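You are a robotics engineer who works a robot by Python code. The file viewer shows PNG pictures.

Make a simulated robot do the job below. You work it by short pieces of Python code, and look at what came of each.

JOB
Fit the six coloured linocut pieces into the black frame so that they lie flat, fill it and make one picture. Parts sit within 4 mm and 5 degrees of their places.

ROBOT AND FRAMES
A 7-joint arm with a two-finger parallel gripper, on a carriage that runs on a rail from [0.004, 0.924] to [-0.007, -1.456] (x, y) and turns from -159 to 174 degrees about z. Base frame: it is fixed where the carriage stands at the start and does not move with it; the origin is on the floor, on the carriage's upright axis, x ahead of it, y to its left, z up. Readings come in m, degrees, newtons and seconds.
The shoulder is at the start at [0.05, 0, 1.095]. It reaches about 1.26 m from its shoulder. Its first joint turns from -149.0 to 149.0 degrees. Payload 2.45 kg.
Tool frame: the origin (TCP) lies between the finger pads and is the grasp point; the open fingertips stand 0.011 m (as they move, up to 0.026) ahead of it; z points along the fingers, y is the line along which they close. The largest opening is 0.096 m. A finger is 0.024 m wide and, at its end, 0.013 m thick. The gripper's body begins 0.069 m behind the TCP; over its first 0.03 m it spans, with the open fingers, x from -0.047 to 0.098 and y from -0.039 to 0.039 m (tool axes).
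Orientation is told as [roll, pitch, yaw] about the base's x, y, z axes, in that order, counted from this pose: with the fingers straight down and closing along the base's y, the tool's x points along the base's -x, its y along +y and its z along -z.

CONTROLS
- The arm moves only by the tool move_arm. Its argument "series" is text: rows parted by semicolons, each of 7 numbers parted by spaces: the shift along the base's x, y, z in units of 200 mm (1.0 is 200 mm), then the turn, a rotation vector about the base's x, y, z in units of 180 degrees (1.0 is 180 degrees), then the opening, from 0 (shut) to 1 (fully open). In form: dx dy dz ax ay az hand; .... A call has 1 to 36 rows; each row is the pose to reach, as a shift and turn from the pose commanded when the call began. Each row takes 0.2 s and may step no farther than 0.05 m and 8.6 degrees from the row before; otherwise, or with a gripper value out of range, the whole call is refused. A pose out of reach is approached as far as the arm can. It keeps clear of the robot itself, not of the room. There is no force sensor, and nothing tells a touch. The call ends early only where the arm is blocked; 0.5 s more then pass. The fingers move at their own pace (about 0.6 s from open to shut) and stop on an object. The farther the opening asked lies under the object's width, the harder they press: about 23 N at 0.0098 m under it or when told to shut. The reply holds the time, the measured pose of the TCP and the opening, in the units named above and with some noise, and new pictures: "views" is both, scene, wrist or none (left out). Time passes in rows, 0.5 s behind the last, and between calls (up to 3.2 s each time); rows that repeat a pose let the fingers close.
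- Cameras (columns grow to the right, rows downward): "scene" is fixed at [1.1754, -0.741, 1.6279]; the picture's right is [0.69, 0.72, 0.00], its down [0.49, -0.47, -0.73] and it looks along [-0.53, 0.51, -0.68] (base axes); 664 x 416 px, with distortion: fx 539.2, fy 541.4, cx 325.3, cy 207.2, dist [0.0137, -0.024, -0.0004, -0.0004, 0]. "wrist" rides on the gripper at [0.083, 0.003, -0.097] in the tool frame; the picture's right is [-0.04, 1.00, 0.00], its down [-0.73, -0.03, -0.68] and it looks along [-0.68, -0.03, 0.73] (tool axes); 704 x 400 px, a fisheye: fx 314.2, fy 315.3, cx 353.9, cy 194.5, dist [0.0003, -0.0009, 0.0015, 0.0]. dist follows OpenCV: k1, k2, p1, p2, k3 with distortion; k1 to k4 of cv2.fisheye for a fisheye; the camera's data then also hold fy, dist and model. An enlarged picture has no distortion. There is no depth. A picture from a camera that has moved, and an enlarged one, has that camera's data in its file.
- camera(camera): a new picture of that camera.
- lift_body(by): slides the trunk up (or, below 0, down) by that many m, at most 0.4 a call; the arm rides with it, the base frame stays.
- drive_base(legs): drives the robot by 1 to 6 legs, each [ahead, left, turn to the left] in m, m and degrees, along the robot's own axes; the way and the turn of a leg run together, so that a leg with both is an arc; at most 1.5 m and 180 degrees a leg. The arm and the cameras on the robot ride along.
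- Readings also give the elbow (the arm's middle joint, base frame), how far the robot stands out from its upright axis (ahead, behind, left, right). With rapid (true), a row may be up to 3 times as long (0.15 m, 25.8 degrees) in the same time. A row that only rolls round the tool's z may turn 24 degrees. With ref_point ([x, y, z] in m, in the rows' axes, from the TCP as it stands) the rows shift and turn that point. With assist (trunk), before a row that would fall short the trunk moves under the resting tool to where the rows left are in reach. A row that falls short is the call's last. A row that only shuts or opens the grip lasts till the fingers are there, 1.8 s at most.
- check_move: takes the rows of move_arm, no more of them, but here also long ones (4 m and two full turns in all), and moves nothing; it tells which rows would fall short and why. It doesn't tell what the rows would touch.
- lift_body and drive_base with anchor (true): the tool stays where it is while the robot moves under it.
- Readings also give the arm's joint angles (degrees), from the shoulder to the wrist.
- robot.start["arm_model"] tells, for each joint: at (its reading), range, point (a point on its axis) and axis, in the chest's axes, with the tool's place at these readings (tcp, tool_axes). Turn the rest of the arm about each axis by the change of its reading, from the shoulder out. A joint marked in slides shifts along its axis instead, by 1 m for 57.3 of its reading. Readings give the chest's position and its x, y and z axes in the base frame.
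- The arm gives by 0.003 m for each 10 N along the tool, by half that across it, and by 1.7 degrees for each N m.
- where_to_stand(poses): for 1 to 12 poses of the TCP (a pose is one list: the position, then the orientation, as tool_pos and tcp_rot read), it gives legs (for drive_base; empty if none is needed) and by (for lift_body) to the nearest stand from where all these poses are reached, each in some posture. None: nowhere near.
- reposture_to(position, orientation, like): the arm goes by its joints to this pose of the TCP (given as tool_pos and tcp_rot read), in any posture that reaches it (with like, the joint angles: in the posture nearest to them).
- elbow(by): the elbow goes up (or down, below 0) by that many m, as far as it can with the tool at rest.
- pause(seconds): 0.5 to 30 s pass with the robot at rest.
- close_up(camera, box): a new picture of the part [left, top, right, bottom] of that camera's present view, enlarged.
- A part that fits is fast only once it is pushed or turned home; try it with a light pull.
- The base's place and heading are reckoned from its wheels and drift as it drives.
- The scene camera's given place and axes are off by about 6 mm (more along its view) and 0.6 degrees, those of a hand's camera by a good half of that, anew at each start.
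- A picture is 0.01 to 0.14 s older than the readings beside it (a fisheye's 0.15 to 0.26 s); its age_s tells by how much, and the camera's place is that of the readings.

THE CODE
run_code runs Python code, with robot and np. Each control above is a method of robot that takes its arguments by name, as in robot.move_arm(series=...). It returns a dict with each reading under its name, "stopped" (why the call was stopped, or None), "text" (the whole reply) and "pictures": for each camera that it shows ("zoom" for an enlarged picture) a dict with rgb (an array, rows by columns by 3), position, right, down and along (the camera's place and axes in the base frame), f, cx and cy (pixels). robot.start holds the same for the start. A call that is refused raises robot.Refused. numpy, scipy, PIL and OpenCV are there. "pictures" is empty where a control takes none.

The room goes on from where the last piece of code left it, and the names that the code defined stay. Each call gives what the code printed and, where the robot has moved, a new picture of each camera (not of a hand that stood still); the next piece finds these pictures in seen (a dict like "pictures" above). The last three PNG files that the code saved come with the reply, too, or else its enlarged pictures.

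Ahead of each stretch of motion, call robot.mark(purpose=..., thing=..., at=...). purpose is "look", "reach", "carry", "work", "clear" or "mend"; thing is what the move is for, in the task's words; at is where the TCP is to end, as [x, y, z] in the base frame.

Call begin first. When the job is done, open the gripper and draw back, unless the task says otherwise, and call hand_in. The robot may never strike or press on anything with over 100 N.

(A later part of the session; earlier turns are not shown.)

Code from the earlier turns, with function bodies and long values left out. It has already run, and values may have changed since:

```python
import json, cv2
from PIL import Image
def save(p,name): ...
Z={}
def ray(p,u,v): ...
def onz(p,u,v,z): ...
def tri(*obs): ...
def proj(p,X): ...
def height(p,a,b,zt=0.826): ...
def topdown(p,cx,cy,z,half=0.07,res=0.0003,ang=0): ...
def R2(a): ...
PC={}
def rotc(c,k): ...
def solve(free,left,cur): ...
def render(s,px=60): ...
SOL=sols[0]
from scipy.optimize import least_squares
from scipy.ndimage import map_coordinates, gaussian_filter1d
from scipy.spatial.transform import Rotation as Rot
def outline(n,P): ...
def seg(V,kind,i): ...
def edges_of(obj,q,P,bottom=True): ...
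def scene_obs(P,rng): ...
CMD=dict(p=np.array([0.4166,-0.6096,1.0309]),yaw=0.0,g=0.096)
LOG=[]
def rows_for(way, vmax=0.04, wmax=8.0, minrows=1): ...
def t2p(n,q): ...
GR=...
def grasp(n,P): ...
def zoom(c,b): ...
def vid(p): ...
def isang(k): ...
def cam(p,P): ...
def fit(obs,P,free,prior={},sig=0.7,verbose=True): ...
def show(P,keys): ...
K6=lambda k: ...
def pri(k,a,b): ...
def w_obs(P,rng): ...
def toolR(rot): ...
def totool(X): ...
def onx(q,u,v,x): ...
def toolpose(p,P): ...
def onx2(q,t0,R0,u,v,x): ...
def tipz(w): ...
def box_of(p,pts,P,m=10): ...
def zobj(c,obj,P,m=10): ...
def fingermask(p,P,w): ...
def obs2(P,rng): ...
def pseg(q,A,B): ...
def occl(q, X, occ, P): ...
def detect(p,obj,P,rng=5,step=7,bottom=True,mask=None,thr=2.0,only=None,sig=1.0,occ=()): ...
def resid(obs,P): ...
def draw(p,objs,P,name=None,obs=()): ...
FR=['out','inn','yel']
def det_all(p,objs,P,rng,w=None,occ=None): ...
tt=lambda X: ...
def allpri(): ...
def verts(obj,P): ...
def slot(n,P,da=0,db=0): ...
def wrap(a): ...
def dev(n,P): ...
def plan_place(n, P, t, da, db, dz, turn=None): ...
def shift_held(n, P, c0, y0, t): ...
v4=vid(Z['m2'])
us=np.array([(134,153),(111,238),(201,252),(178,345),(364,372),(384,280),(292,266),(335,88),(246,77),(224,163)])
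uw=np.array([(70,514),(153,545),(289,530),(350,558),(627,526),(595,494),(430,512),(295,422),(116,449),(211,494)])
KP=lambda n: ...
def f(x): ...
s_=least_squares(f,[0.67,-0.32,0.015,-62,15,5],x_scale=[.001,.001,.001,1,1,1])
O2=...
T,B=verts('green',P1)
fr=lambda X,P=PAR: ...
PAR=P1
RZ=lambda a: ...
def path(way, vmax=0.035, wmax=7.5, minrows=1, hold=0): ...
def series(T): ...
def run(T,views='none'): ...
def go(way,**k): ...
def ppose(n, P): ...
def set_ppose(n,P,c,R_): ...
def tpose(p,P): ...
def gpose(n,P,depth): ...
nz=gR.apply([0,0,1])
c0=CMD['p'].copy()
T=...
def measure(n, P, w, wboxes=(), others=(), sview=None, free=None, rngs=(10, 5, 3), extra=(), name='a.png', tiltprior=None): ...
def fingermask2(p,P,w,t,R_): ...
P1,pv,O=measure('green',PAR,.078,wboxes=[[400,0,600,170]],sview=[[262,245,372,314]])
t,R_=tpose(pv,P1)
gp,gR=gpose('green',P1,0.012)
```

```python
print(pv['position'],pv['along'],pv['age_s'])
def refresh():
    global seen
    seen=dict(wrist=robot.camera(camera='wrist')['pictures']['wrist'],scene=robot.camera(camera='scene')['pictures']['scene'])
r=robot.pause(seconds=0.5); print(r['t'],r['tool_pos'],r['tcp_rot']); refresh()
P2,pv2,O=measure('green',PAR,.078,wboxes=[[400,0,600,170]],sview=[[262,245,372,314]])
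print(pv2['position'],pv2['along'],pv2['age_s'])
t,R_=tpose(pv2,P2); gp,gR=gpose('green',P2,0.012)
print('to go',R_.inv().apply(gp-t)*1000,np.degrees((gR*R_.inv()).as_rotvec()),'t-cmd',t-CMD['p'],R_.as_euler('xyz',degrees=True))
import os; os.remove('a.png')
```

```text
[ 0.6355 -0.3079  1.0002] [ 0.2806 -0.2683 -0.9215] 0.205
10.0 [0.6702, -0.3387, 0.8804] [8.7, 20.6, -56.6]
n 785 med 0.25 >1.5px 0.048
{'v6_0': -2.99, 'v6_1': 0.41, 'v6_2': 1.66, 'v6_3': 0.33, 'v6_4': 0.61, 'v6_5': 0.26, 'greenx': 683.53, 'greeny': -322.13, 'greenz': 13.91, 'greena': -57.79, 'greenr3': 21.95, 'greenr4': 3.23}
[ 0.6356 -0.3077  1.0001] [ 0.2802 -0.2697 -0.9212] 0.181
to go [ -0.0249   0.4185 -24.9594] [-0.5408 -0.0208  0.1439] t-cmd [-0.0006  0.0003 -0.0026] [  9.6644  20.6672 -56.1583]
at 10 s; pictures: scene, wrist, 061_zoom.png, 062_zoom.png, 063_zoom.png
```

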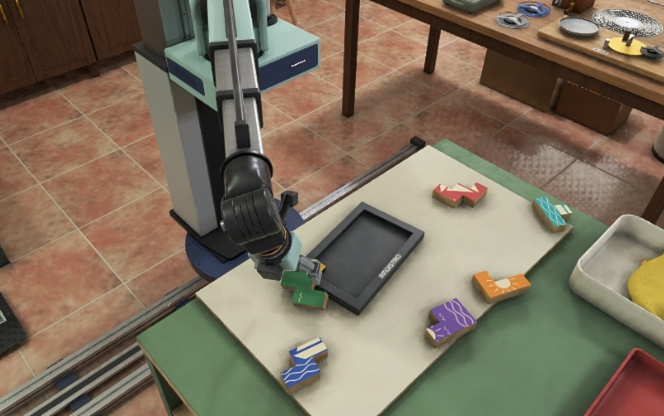

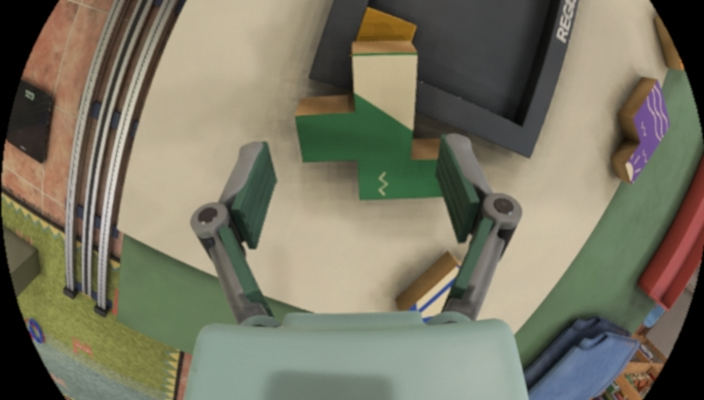

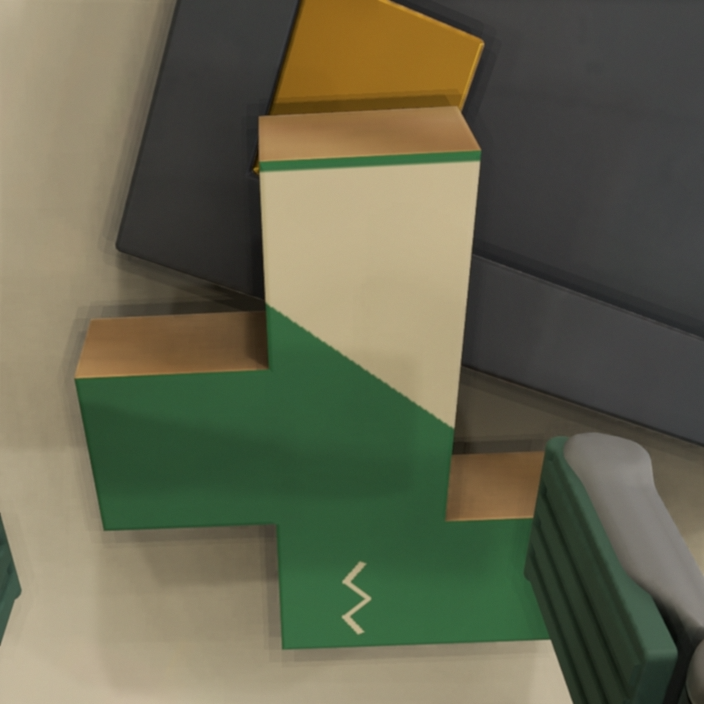

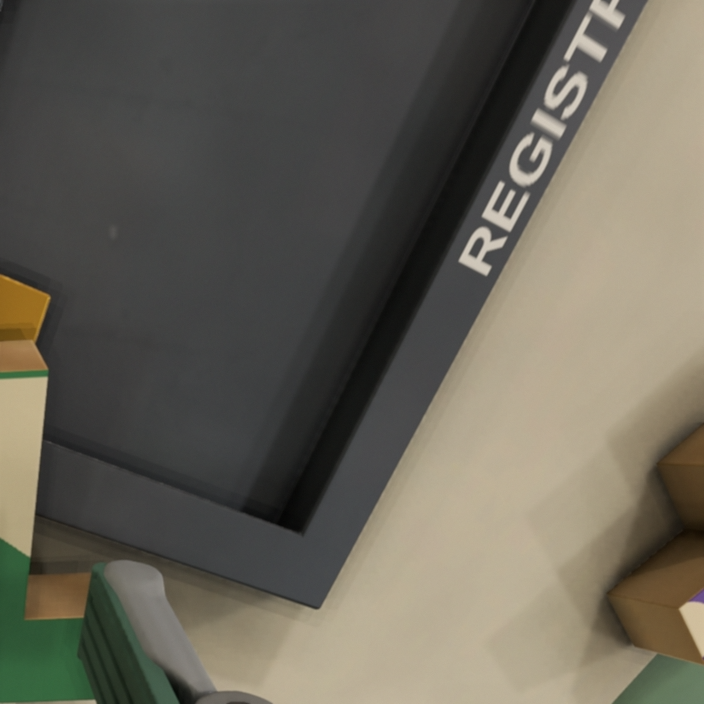

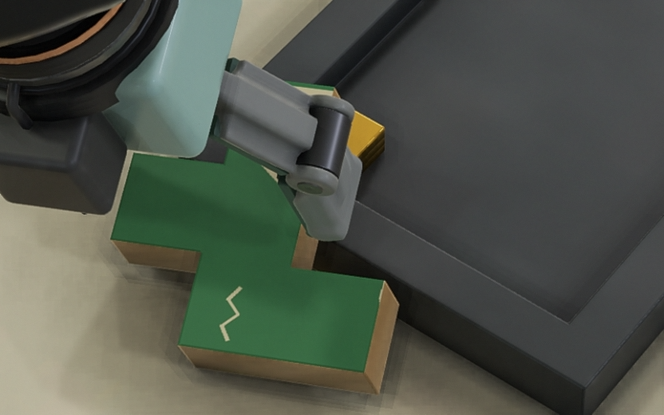

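```python
def measure(n,P,w,wboxes=(),others=(),sview=None,free=None,rngs=(14,8,5,4,3),extra=(),name='a.png',tiltprior=None,rp=0.08,m=14):
    V=([zobj('wrist',n,P,m=m)] if n else [])+[zoom('wrist',b) for b in wboxes]; v=vid(V[0]); objs=([n] if n else [])+FR+list(others); Q=dict(P)
    S_=[zoom('scene',b) for b in (sview or [])]
    free=(KP(n) if n else []) if free is None else free
    pr=pri(v,.0015,rp)
    if tiltprior: pr.update({n+'r3':(0,tiltprior),n+'r4':(0,tiltprior)})
    for k in extra: pr[k]=(P[k],1.0 if isang(k) else .001)
    occ=[x for x in objs if x!='inn']
    for it,rng in enumerate(rngs):
        O=sum([det_all(p,objs,Q,max(3,int(round(rng*min(1,p['f']/1000)))),w) for p in V],[])
        for p in S_:
            t,e=toolpose(V[0],Q); mk=fingermask2(p,Q,w,t,toolR(e))
            for k in objs: O+=detect(p,k,Q,rng=max(3,rng//2) if k==n else 3,mask=mk,thr=1.0 if k in FR else 2.0,occ=occ)
        Q=fit(O,Q,K6(v)+free+(list(extra) if it>=2 else []),pr if it>=2 else {**pr,**pri(v,.002,0.03)},sig=0.7 if rng<5 else 2,verbose=it==len(rngs)-1)
    show(Q,K6(v)+free+list(extra))
    ims=[draw(p,objs,Q,obs=O) for p in V+S_]; ims=[np.pad(i,((0,704-i.shape[0]),(0,704-i.shape[1]),(0,0))) for i in ims]
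    if len(ims)%2: ims.append(ims[0]*0)
    Image.fromarray(np.vstack([np.hstack(ims[i:i+2]) for i in range(0,len(ims),2)])).save(name)
    return Q,V[0],O
import time; t0=time.time()
P2,pv2,O=measure('green',PAR,.078,wboxes=[[400,0,600,170],[600,60,690,195]],sview=[[262,245,372,314]],others=['purple'])
t,R_=tpose(pv2,P2); gp,gR=gpose('green',P2,0.012)
print('to go',R_.inv().apply(gp-t)*1000,np.degrees((gR*R_.inv()).as_rotvec()),'t-cmd',t-CMD['p'],R_.as_euler('xyz',degrees=True),time.time()-t0)
```

```text
n 1455 med 0.309 >1.5px 0.071
{'v6_0': -1.01, 'v6_1': -0.74, 'v6_2': 2.48, 'v6_3': 0.07, 'v6_4': 0.02, 'v6_5': -0.17, 'greenx': 683.48, 'greeny': -321.97, 'greenz': 12.74, 'greena': -57.41, 'greenr3': 26.65, 'greenr4': 3.49}
to go [  0.8598  -0.444  -25.2936] [ 4.7663 -0.395   0.2598] t-cmd [-0.0001  0.0008 -0.0035] [  8.8832  20.4522 -56.2961] 28.339406728744507
at 10 s; pictures: a.png
```

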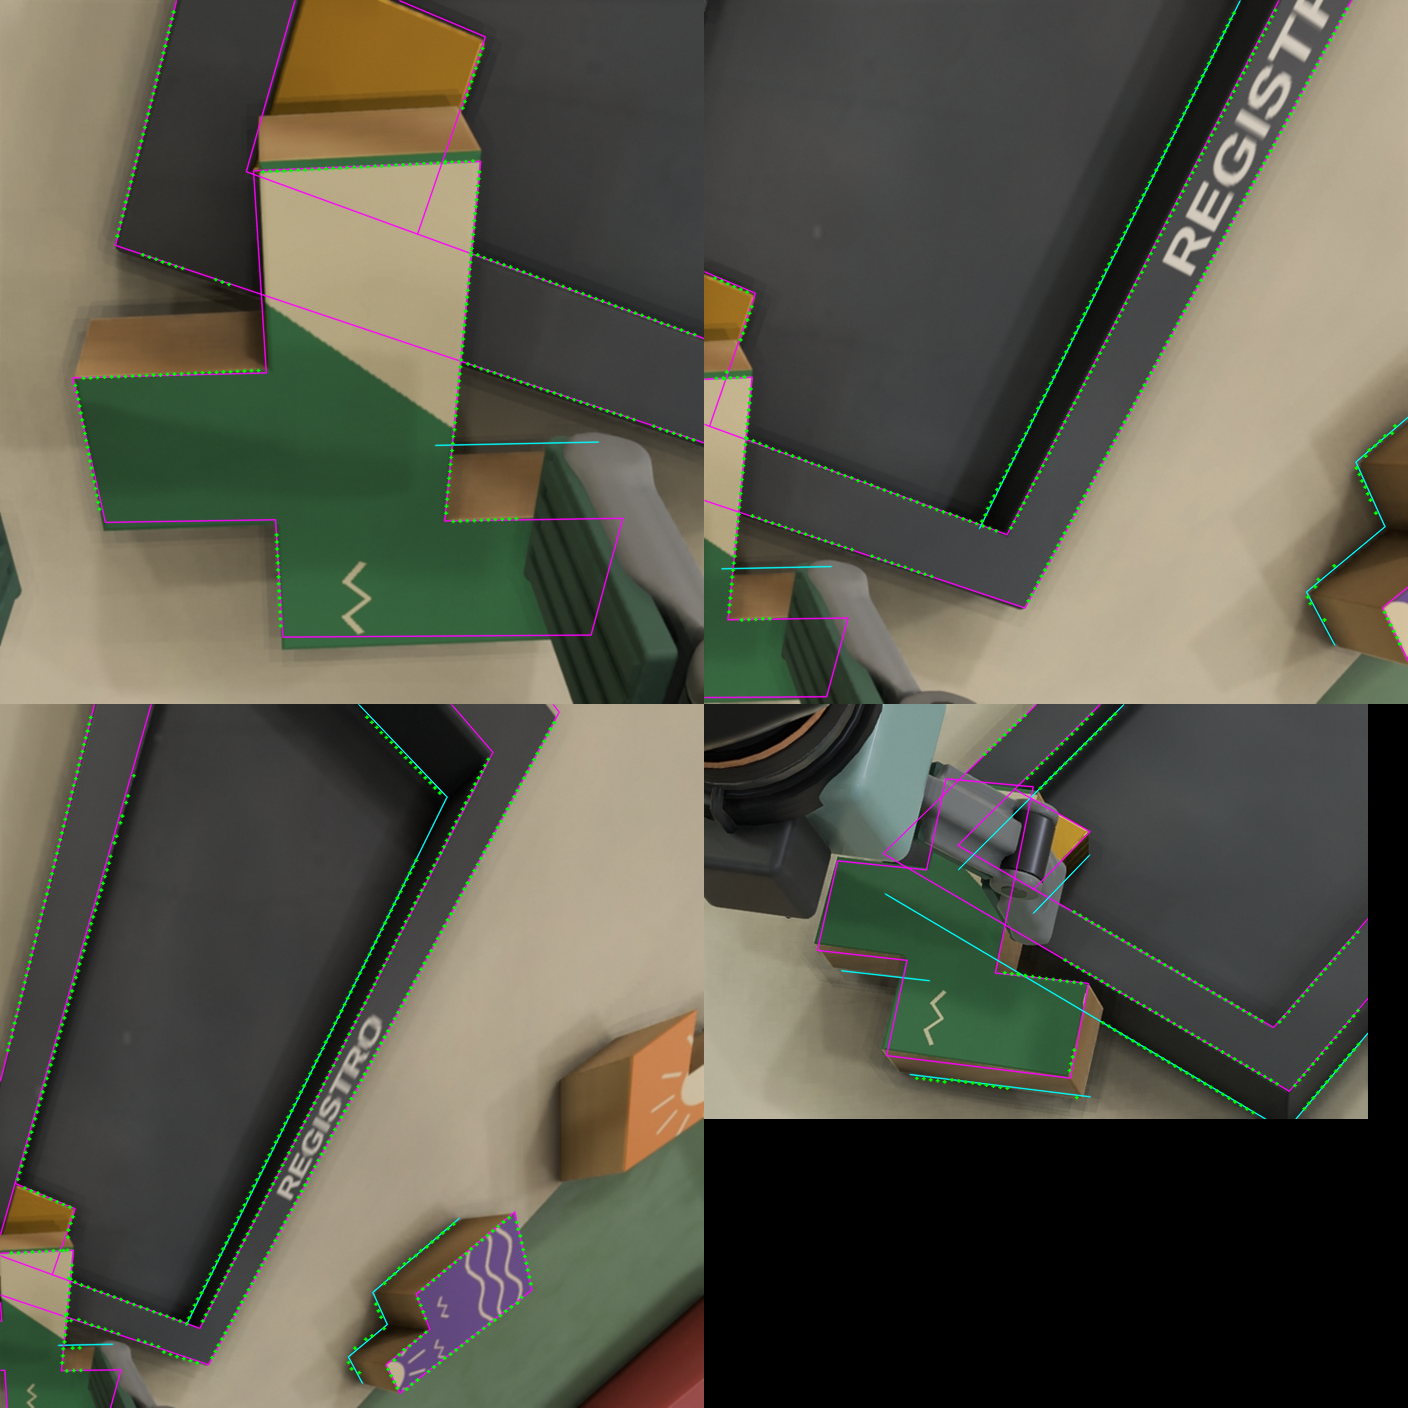

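```python
gpc=CMD['p']+CMD['R'].apply([0.0,0.0002,-0.025]); R_=CMD['R']; c0=CMD['p'].copy()
T=[(c0+u*(gpc-c0),R_,0.078 if u<0.9 else 0.072) for u in(0.35,0.75,0.95,1.0)]+[(gpc,R_,0.0)]*3
robot.mark(purpose='mend',thing='green linocut piece',at=gpc.round(4).tolist())
r=run(T)
```

```text
t 12.0 cmd [ 0.6683 -0.3297  0.8585] [  8.95  20.52 -56.31] | read [0.6672, -0.3278, 0.8598] [8.7, 20.6, -56.6] w 0.0592 stop None rows 7 j [32.9, 87.3, 8.4, 8.4, 16.5, -102.4, 26.6]
at 12 s; pictures: scene, wrist
```

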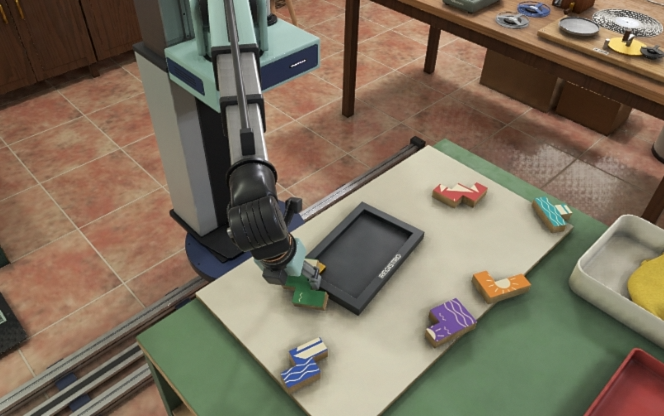

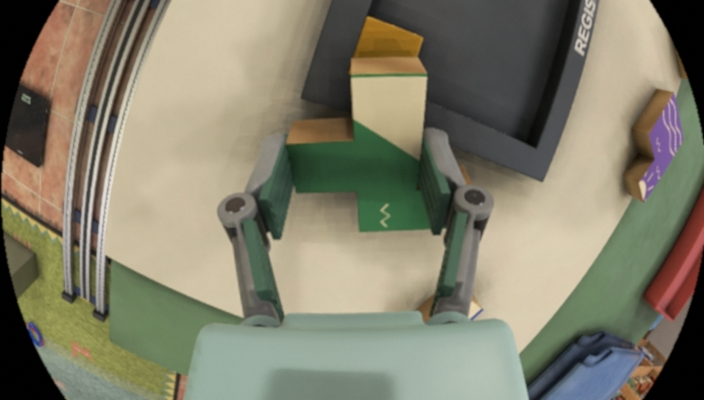

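```python
BAD={}
for n in PC:
    P0=dict(PAR); 
    if n=='green': P0.update(greenx=.67493,greeny=-.43796,greena=-34.0,greenz=0,greenr3=0,greenr4=0)
    T_=verts(n,P0)[0]; q=cam(Z[n],P0); im=np.asarray(Z[n]['rgb']).astype(float); BAD[n]=[]
    for i in range(len(T_)):
        A,B=T_[i],T_[(i+1)%len(T_)]; d=B-A; L=np.linalg.norm(d); nn=np.array([-d[1],d[0],0])/L; ss=np.linspace(0,1,61); bad=[]
        for s_ in ss:
            uv=proj(q,A+s_*d+np.outer([.0007,.0012,.0018,.0024,.003],nn))
            col=np.stack([map_coordinates(im[...,c],[uv[:,1],uv[:,0]],order=1) for c in range(3)],1)
            bad.append(np.linalg.norm(col-col.mean(0),axis=1).max()>25)
        BAD[n].append(np.array(bad))
    print(n,[round(b.mean(),1) for b in BAD[n]])
def detect(p,obj,P,rng=5,step=8,bottom=True,mask=None,thr=2.0,only=None,sig=1.0,occ=()):
    q=cam(p,P); V=verts(obj,P); im=np.asarray(p['rgb']).astype(float); H,Wd=im.shape[:2]; obs=[]
    OC=[]
    for ob in occ:
        T_,B_=verts(ob,P); OC.append((ob,(T_[:,:2]*1000).astype(np.float32),B_[:,2].mean(),T_[:,2].mean()))
    pin=(verts('inn',P)[0][:,:2]*1000).astype(np.float32); o=q['position']
    def hidden(X,kind):
        for ob,poly,z0,z1 in OC:
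            if ob==obj and kind=='t': continue
            for z in np.linspace(z0+.0005,z1,7):
                if z<X[2]+0.0008: continue
                Y=(X+(o-X)*(z-X[2])/(o[2]-X[2]))*1000; Y=(Y[0],Y[1]); mg=0.1 if (ob==obj or (ob=='out' and obj in FR)) else -0.8
                if cv2.pointPolygonTest(poly,Y,True)>mg and (ob!='out' or cv2.pointPolygonTest(pin,Y,True)<-mg): return True
        return False
    for kind,i in edges_of(obj,q,P,bottom):
        if only is not None and (kind,i) not in only: continue
        A,B=seg(V,kind,i); a,b=pseg(q,A,B); L=np.linalg.norm(b-a)
        if L<12 or L>20000: continue
        t=(b-a)/L; nn=np.array([-t[1],t[0]]); cs=[]
        for s_ in np.arange(max(5,0.08*min(L,100)),L-max(5,0.08*min(L,100)),step if obj in PC else step*1.5):
            c0=a+t*s_
            if not(rng+4<c0[0]<Wd-rng-4 and rng+4<c0[1]<H-rng-4): continue
            if mask is not None and mask[int(c0[1]),int(c0[0])]: continue
            ro,rd_=ray(q,*c0); n2=np.cross(rd_,np.cross(B-A,rd_)); u=((ro-A)@n2)/((B-A)@n2); X=A+u*(B-A)
            if obj in PC and kind=='t' and BAD[obj][i][int(np.clip(round(u*60),0,60))]: continue
            if obj=='inn' and i in(0,3) and np.linalg.norm(X[:2]-V[0][0,:2])<0.032: continue
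            if occ and hidden(X,kind): continue
            cs.append(c0)
        if len(cs)<2: continue
        cs=np.array(cs); ks=np.arange(-rng-3,rng+3.01,0.25)
        g=cs[:,None,None,:]+ks[None,:,None,None]*nn+np.arange(-3,3.1)[None,None,:,None]*t
        pr=np.stack([map_coordinates(im[...,ch],[g[...,1],g[...,0]],order=1).mean(2) for ch in range(3)],2)
        gr=np.linalg.norm(gaussian_filter1d(pr,4*sig,axis=1,order=1),axis=2)*4; gr[:,:12]=0; gr[:,-12:]=0
        k=gr.argmax(1); ok=(gr.max(1)>=thr)&(k>12)&(k<len(ks)-13)
        if ok.sum()>=2: obs.append(dict(p=p,obj=obj,kind=kind,i=i,uv=(cs+np.outer(ks[k],nn))[ok]))
    return obs
def inhand(n,P,p):
    t,R_=tpose(p,P); c,Rp=ppose(n,P); return R_.inv().apply(c-t),R_.inv()*Rp
def nominal_hand(n,depth):
    q,ps,wd=GR[n]; l=np.r_[(t2p(n,q)-PC[n]['m'])*0.03,tipz(wd*0.03-0.0008)-depth]; Rr=RZ(-90*SOL[n][0]+ps).inv()
    return -Rr.apply(l),Rr
def put_hand(n,P,p,H):
    t,R_=tpose(p,P); return set_ppose(n,P,t+R_.apply(H[0]),R_*H[1])
def meas_hand(n,P,H,w,name='a.png'):
    Q=put_hand(n,P,seen['wrist'],H); p=zobj('wrist',n,Q,m=14)
    for rng in(16,9,5,3):
        O=det_all(p,[n],Q,rng,w); Q=fit(O,Q,KP(n),sig=0.7 if rng<5 else 2,verbose=rng==3)
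    H2=inhand(n,Q,p); N=nominal_hand(n,0)
    print('in hand: off',((H2[0]-N[0])*1000).round(2),'rot',np.degrees((H2[1]*N[1].inv()).as_rotvec()).round(2))
    draw(p,[n],Q,name,obs=O); return H2,Q
H,Q=meas_hand('green',PAR,nominal_hand('green',0.012),.059)
c0=CMD['p'].copy(); R_=CMD['R']; up=np.array([0,-0.003,0.018])
r=run([(c0+u*up,R_,0.0) for u in(0.2,0.6,0.93,1.0)]); refresh()
H,Q=meas_hand('green',PAR,H,.059,'b.png')
```

```text
red [np.float64(0.1), np.float64(0.0), np.float64(0.0), np.float64(0.0), np.float64(0.0), np.float64(0.1), np.float64(0.0), np.float64(0.0), np.float64(0.0), np.float64(0.2)]
teal [np.float64(0.0), np.float64(0.2), np.float64(0.8), np.float64(0.0), np.float64(0.0), np.float64(0.0), np.float64(0.7), np.float64(0.2)]
orange [np.float64(0.0), np.float64(0.1), np.float64(0.0), np.float64(0.0), np.float64(0.2), np.float64(0.0)]
purple [np.float64(0.0), np.float64(0.2), np.float64(0.2), np.float64(0.2), np.float64(0.0), np.float64(0.1)]
green [np.float64(0.0), np.float64(0.0), np.float64(0.0), np.float64(0.0), np.float64(0.1), np.float64(0.0), np.float64(0.0), np.float64(1.0), np.float64(0.1), np.float64(0.0)]
blue [np.float64(0.0), np.float64(0.6), np.float64(0.2), np.float64(0.0), np.float64(0.2), np.float64(1.0), np.float64(0.2), np.float64(0.0)]
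n 119 med 0.018 >1.5px 0.0
in hand: off [ 0.88 -0.17 11.26] rot [ 0.07 -0.23  0.1 ]
t 13.1 cmd [ 0.6683 -0.3327  0.8765] [  8.95  20.52 -56.31] | read [0.6685, -0.3314, 0.8768] [8.6, 20.6, -56.6] w 0.0592 stop None rows 4 j [33.1, 88.7, 8.5, 8.5, 16.5, -103.7, 26.8]
n 118 med 0.01 >1.5px 0.0
in hand: off [ 0.96 -0.15 11.16] rot [ 0.14 -0.24  0.11]
at 13 s; pictures: scene, wrist, a.png, b.png
```

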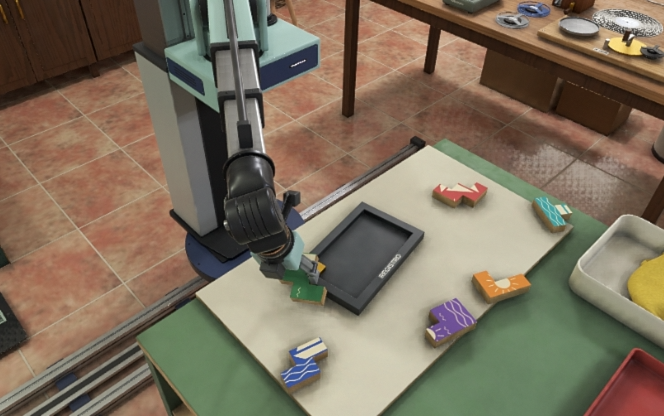

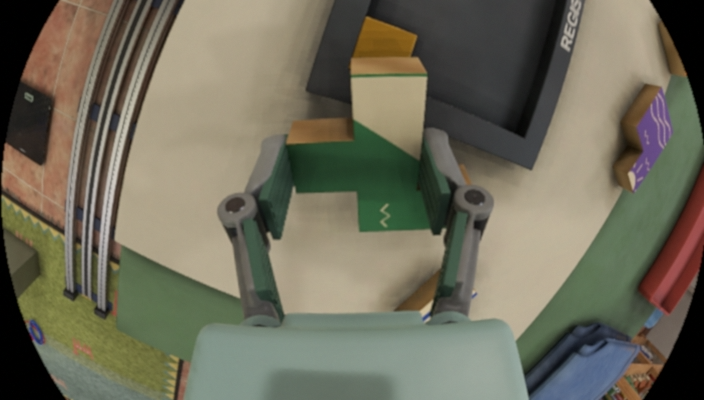

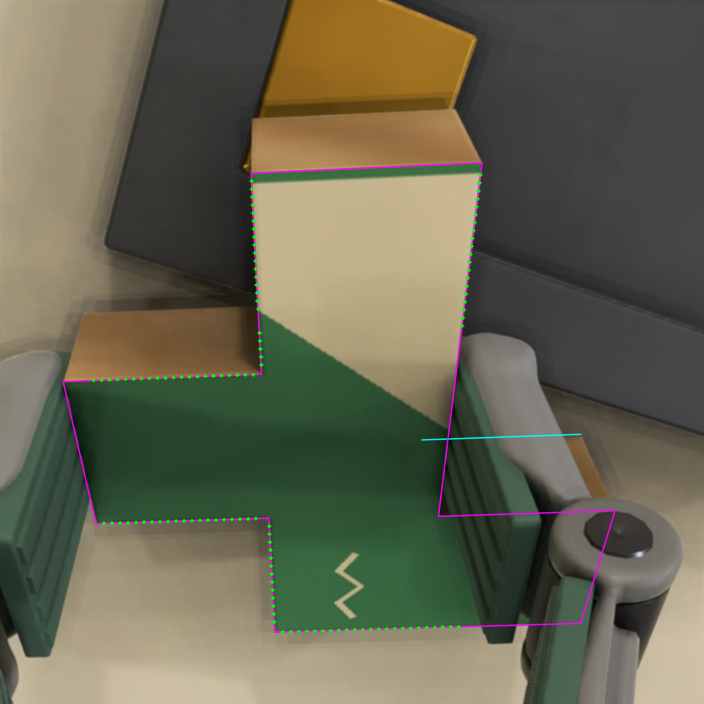

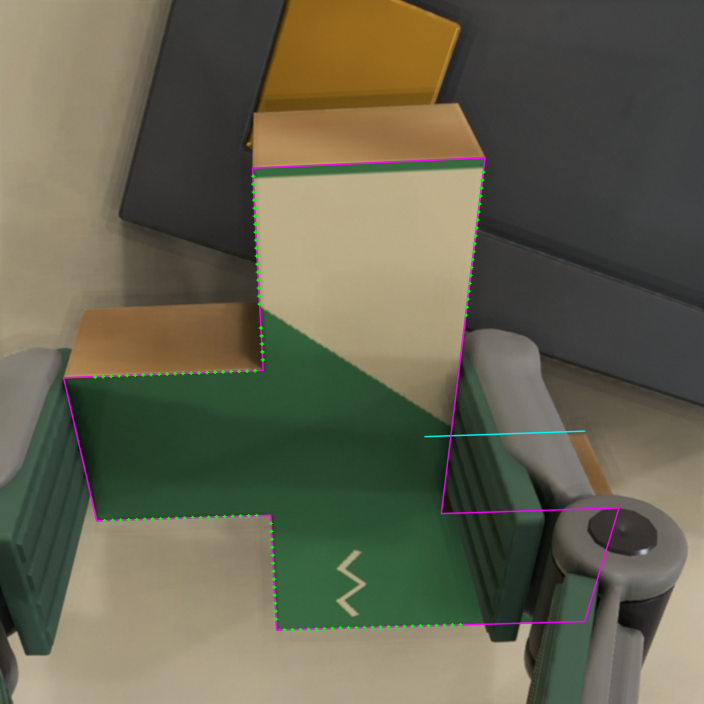

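```python
def tool_for(n,P,H,da,db,dz,dang=0):
    w,a=slot(n,P,da,db); c=np.r_[w,P['zb']+P['fh']-P['fd']+P['h']+dz]; Rt_=RZ(a+dang)*H[1].inv(); return c-Rt_.apply(H[0]),Rt_
def ease(T,k=1):
    # split the last step so that the arm is at rest when the picture is taken
    a,b=T[-2] if len(T)>1 else (CMD['p'],CMD['R'],CMD['g']),T[-1]; u=0.88
    return T[:-1]+[(a[0]+u*(b[0]-a[0]),Rot.from_rotvec(u*(b[1]*a[1].inv()).as_rotvec())*a[1],b[2]),b]
def mixR(a,b,u): return Rot.from_rotvec(u*(b*a.inv()).as_rotvec())*a
OFF=np.array([0.0003,0.001,-0.0015])
tp_,tR=tool_for('green',PAR,H,0.002,0.002,0.018); tp_=tp_-OFF; print(tp_,tR.as_euler('xyz',degrees=True))
c0=CMD['p'].copy(); R0=CMD['R']
T=ease(path([(c0+[0,0.005,0.016],mixR(R0,tR,0.3),0),((c0+tp_)/2*[1,1,0]+[0,0,0.893],mixR(R0,tR,0.75),0),(tp_+[0,-0.004,0.014],tR,0),(tp_,tR,0)],vmax=0.022,wmax=6))
robot.mark(purpose='carry',thing='green linocut piece',at=(tp_-[0,0,0.015]).round(4).tolist())
r=run(T)
```

```text
[ 0.6694 -0.2352  0.8715] [ -0.1436   0.2391 -79.7005]
t 15.1 cmd [ 0.6694 -0.2352  0.8715] [ -0.14   0.24 -79.7 ] | read [0.6696, -0.2337, 0.8719] [0.1, 0.3, -79.7] w 0.0592 stop None rows 9 j [20.7, 89.5, 5.8, 5.8, 0.1, -89.6, 59.0]
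at 15 s; pictures: scene, wrist
```

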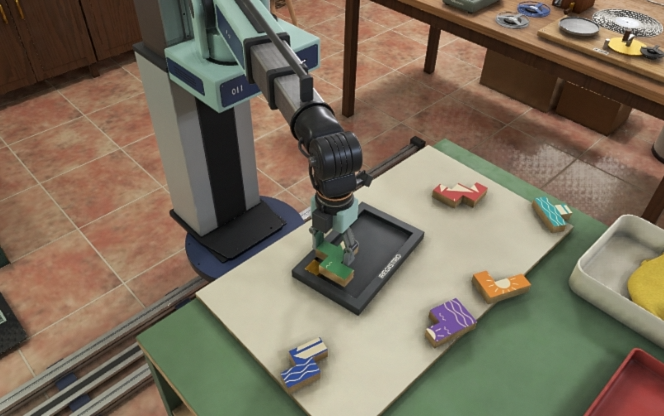

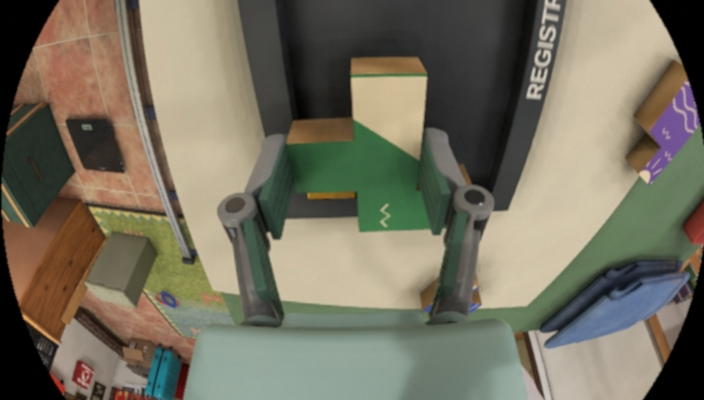

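```python
t0=time.time()
H,Q=meas_hand('green',PAR,H,.059,'b.png')
P2,pv,O=measure('green',Q,.059,wboxes=[[225,0,580,230],[610,55,704,195],[410,260,495,320]],sview=[[283,232,393,301],[325,195,435,264]],others=['purple','blue'],rngs=(9,6,4,3,3),extra=['fx','fy','fa'])
print('dev a,b,ang,z',dev('green',P2)); t,R_=tpose(pv,P2); print('t-cmd',t-CMD['p'],R_.as_euler('xyz',degrees=True),time.time()-t0)
show(PAR,['fx','fy','fa'])
```

```text
n 163 med 0.231 >1.5px 0.0
in hand: off [ 1.24 -0.16 10.89] rot [ 0.27 -0.26  0.08]
n 1176 med 0.254 >1.5px 0.044
{'v9_0': -0.87, 'v9_1': 0.66, 'v9_2': -0.41, 'v9_3': 0.05, 'v9_4': 0.08, 'v9_5': -0.12, 'greenx': 685.17, 'greeny': -239.22, 'greenz': 27.98, 'greena': -79.43, 'greenr3': -0.11, 'greenr4': -0.28, 'fx': 686.95, 'fy': -173.39, 'fa': 10.37}
dev a,b,ang,z [ 1.391   1.5779  0.1989 20.0668]
t-cmd [-0.0003  0.0008  0.001 ] [  0.0319   0.1459 -79.5035] 26.875094890594482
{'fx': 686.83, 'fy': -173.35, 'fa': 10.41}
at 15 s; pictures: b.png
```

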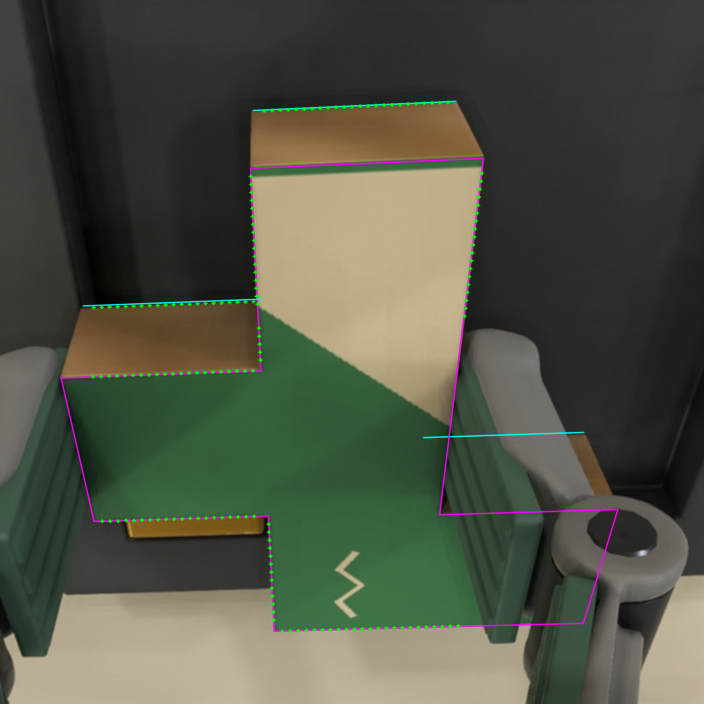

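View /workdir/runs/start0/a.png

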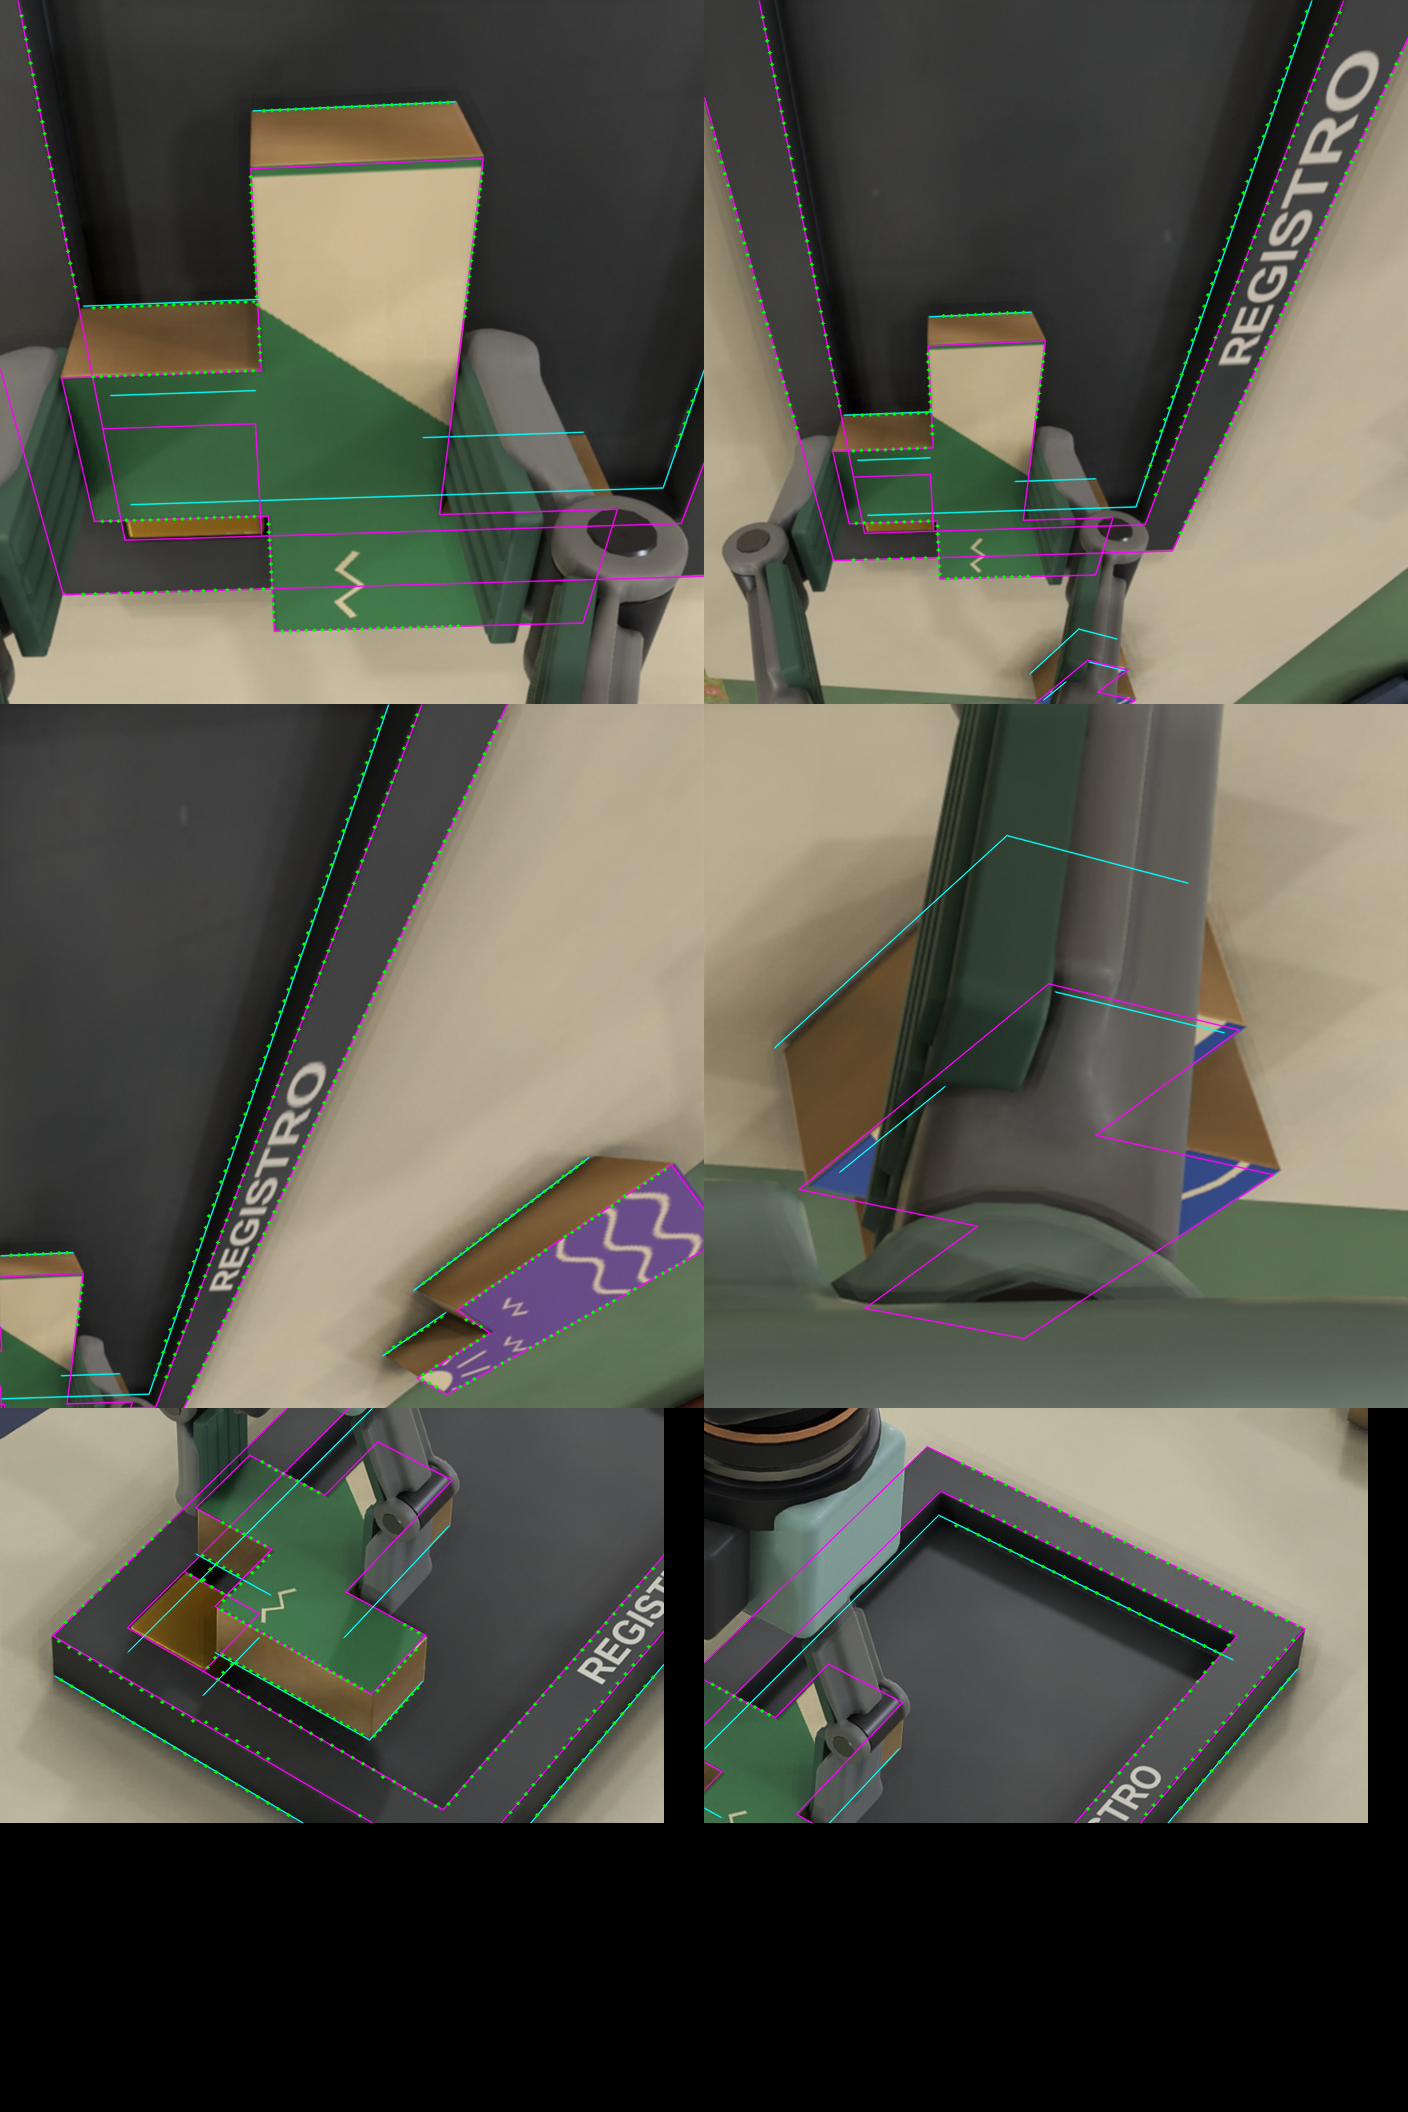

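```python
PAR=P2
def rel_move(n,P,pv,da,db,dz,dang=0,level=False):
    # command that takes the held piece from its measured pose to slot+(da,db,dz)
    t,R_=tpose(pv,P); c,Rp=ppose(n,P); w,a=slot(n,P,da,db); c2=np.r_[w,P['zb']+P['fh']-P['fd']+P['h']+dz]
    dR=RZ(a+dang)*Rp.inv() if level else RZ(wrap(a+dang-P[n+'a']))
    t2=c2+dR.apply(t-c); return CMD['p']+t2-t,dR*CMD['R']
pA,RA=rel_move('green',PAR,pv,0.0014,0.0015,0.011); pB,RB=rel_move('green',PAR,pv,0.0005,0.0005,0.0026)
c0=CMD['p'].copy()
T=[(c0+.45*(pA-c0),RA,0),(pA,RA,0),(pA+.6*(pB-pA),RB,0),(pA+.93*(pB-pA),RB,0),(pB,RB,0)]
r=run(T); refresh()
def check(n,w,others,wboxes,sview,held=True,P=None,name='a.png',rngs=(9,6,4,3),**k):
    global H
    P=PAR if P is None else P
    if held: H,P=meas_hand(n,P,H,w,'h.png'); os.remove('h.png')
    Q,pv,O=measure(n,P,w,wboxes=wboxes,sview=sview,others=others,rngs=rngs,name='m.png',**k)
    im=Image.open('m.png'); im.thumbnail((1200,1200)); im.save(name); os.remove('m.png')
    t,R_=tpose(pv,Q); print('dev a,b,ang,z',dev(n,Q),'t-cmd',(t-CMD['p'])*1000); return Q,pv,O
P2,pv,O=check('green',.059,['purple'],[[225,0,580,230],[610,55,704,195]],[[283,232,393,301]])
```

```text
t 16.3 cmd [ 0.6688 -0.2364  0.854 ] [ -0.14   0.24 -79.9 ] | read [0.6688, -0.2353, 0.8534] [0.1, 0.3, -79.7] w 0.0592 stop None rows 5 j [20.9, 88.0, 5.8, 5.8, 0.2, -88.2, 58.8]
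n 133 med 0.406 >1.5px 0.15
in hand: off [ 1.1  -0.2  12.43] rot [ 2.69 -2.25  0.2 ]
n 969 med 0.287 >1.5px 0.046
{'v10_0': -0.61, 'v10_1': -0.64, 'v10_2': -1.09, 'v10_3': 0.09, 'v10_4': -0.03, 'v10_5': -0.29, 'greenx': 685.14, 'greeny': -239.74, 'greenz': 12.11, 'greena': -79.15, 'greenr3': -1.19, 'greenr4': -3.29}
dev a,b,ang,z [1.2757 1.0714 0.4731 4.1983] t-cmd [0.4099 1.4436 1.1058]
at 16 s; pictures: scene, wrist, a.png
```

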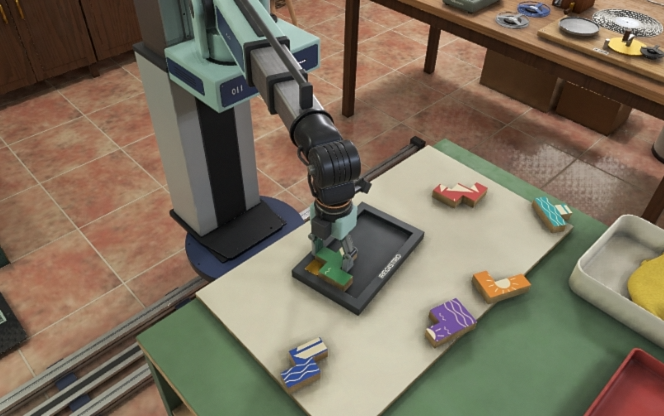

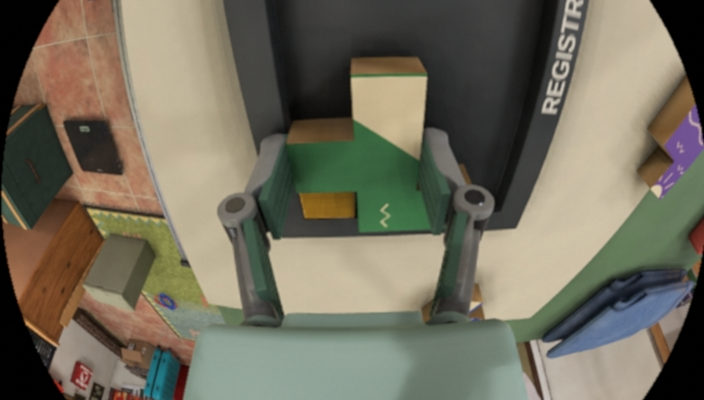

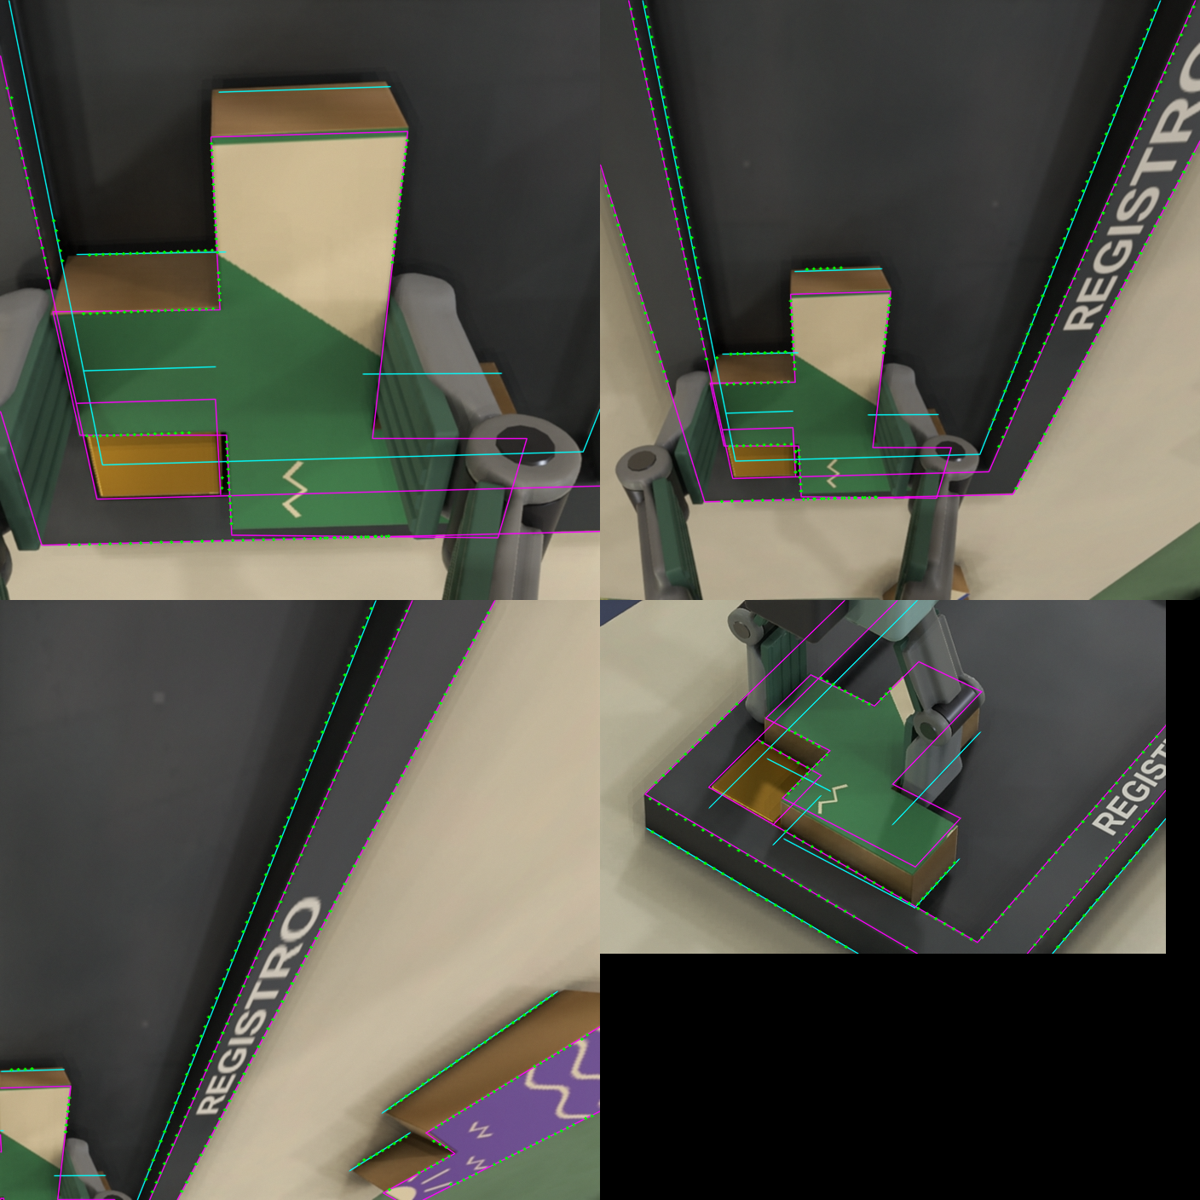

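```python
def meas_hand(n,P,H,w,name=None,rngs=(4,3)):
    Q=put_hand(n,P,seen['wrist'],H); p=zobj('wrist',n,Q,m=14)
    for rng in rngs:
        O=det_all(p,[n],Q,rng,w); Q=fit(O,Q,KP(n),sig=0.7 if rng<5 else 2,verbose=rng==3)
    H2=inhand(n,Q,p); N=nominal_hand(n,0)
    print('in hand: off',((H2[0]-N[0])*1000).round(2),'rot',np.degrees((H2[1]*N[1].inv()).as_rotvec()).round(2))
    if name: draw(p,[n],Q,name,obs=O)
    return H2,Q
def look(n,P,w,wboxes,sview,others=(),H=None,free=None,extra=(),name='a.png',rngs=(10,6,4,3),keep=None):
    # H given: piece n rides with the hand while the view is being found
    Q=put_hand(n,P,seen['wrist'],H) if H is not None else dict(P)
    V=([zobj('wrist',n,Q,m=14)] if n else [])+[zoom('wrist',b) for b in wboxes]; v=vid(V[0]); objs=([n] if n else [])+FR+list(others)
    S_=[zoom('scene',b) for b in sview]; occ=[x for x in objs if x!='inn']; free=(KP(n) if n else []) if free is None else free
    pr=pri(v,.0015,.08)
    for k in extra: pr[k]=(P[k],1.0 if isang(k) else .001)
    for it,rng in enumerate(rngs):
        last=it>=len(rngs)-2; ob=objs if (last or H is None) else objs[1:]
        O=sum([det_all(p,ob,Q,max(3,int(round(rng*min(1,p['f']/1000)))),w,occ=occ) for p in V],[])
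        if last:
            t,e=toolpose(V[0],Q)
            for p in S_:
                mk=fingermask2(p,Q,w,t,toolR(e))
                for k in objs: O+=detect(p,k,Q,rng=3,mask=mk,thr=1.0 if k in FR else 2.0,occ=occ)
        Q=fit(O,Q,K6(v)+(free+list(extra) if last else []),pr if last else pri(v,.002,0.03),sig=0.7 if last else 2,verbose=it==len(rngs)-1)
        if H is not None and not last: Q=put_hand(n,Q,V[0],H)
    show(Q,K6(v)+free+list(extra))
    ims=[draw(p,objs,Q,obs=O) for p in V+S_]; ims=[np.pad(i,((0,704-i.shape[0]),(0,704-i.shape[1]),(0,0))) for i in ims]
    if len(ims)%2: ims.append(ims[0]*0)
    im=Image.fromarray(np.vstack([np.hstack(ims[i:i+2]) for i in range(0,len(ims),2)])); im.thumbnail((1200,1200)); im.save(name)
    t,R_=tpose(V[0],Q); print('t-cmd',(t-CMD['p'])*1000,'rot-cmd',np.degrees((R_*CMD['R'].inv()).as_rotvec()))
    if n: print('dev a,b,ang,z',dev(n,Q))
    return Q,V[0],O
N=nominal_hand('green',0); H=(N[0]+[.00124,-.00016,.01089],Rot.from_rotvec(np.radians([.27,-.26,.08]))*N[1])
H,Q=meas_hand('green',PAR,H,.059)
P2,pv,O=look('green',PAR,.059,[[225,0,580,230],[610,55,704,195]],[[283,232,393,301]],['purple'],H=H)
```

```text
n 163 med 0.257 >1.5px 0.0
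in hand: off [ 1.21 -0.17 10.99] rot [ 0.3  -0.34  0.07]
n 1045 med 0.262 >1.5px 0.027
{'v10_0': -0.65, 'v10_1': -0.46, 'v10_2': -0.86, 'v10_3': 0.13, 'v10_4': -0.03, 'v10_5': -0.26, 'greenx': 685.1, 'greeny': -239.91, 'greenz': 10.67, 'greena': -79.44, 'greenr3': -0.14, 'greenr4': -0.21}
t-cmd [0.4002 1.2097 1.0056] rot-cmd [-0.0101 -0.1429  0.4981]
dev a,b,ang,z [1.2016 0.9073 0.1868 2.7596]
at 16 s; pictures: a.png
```

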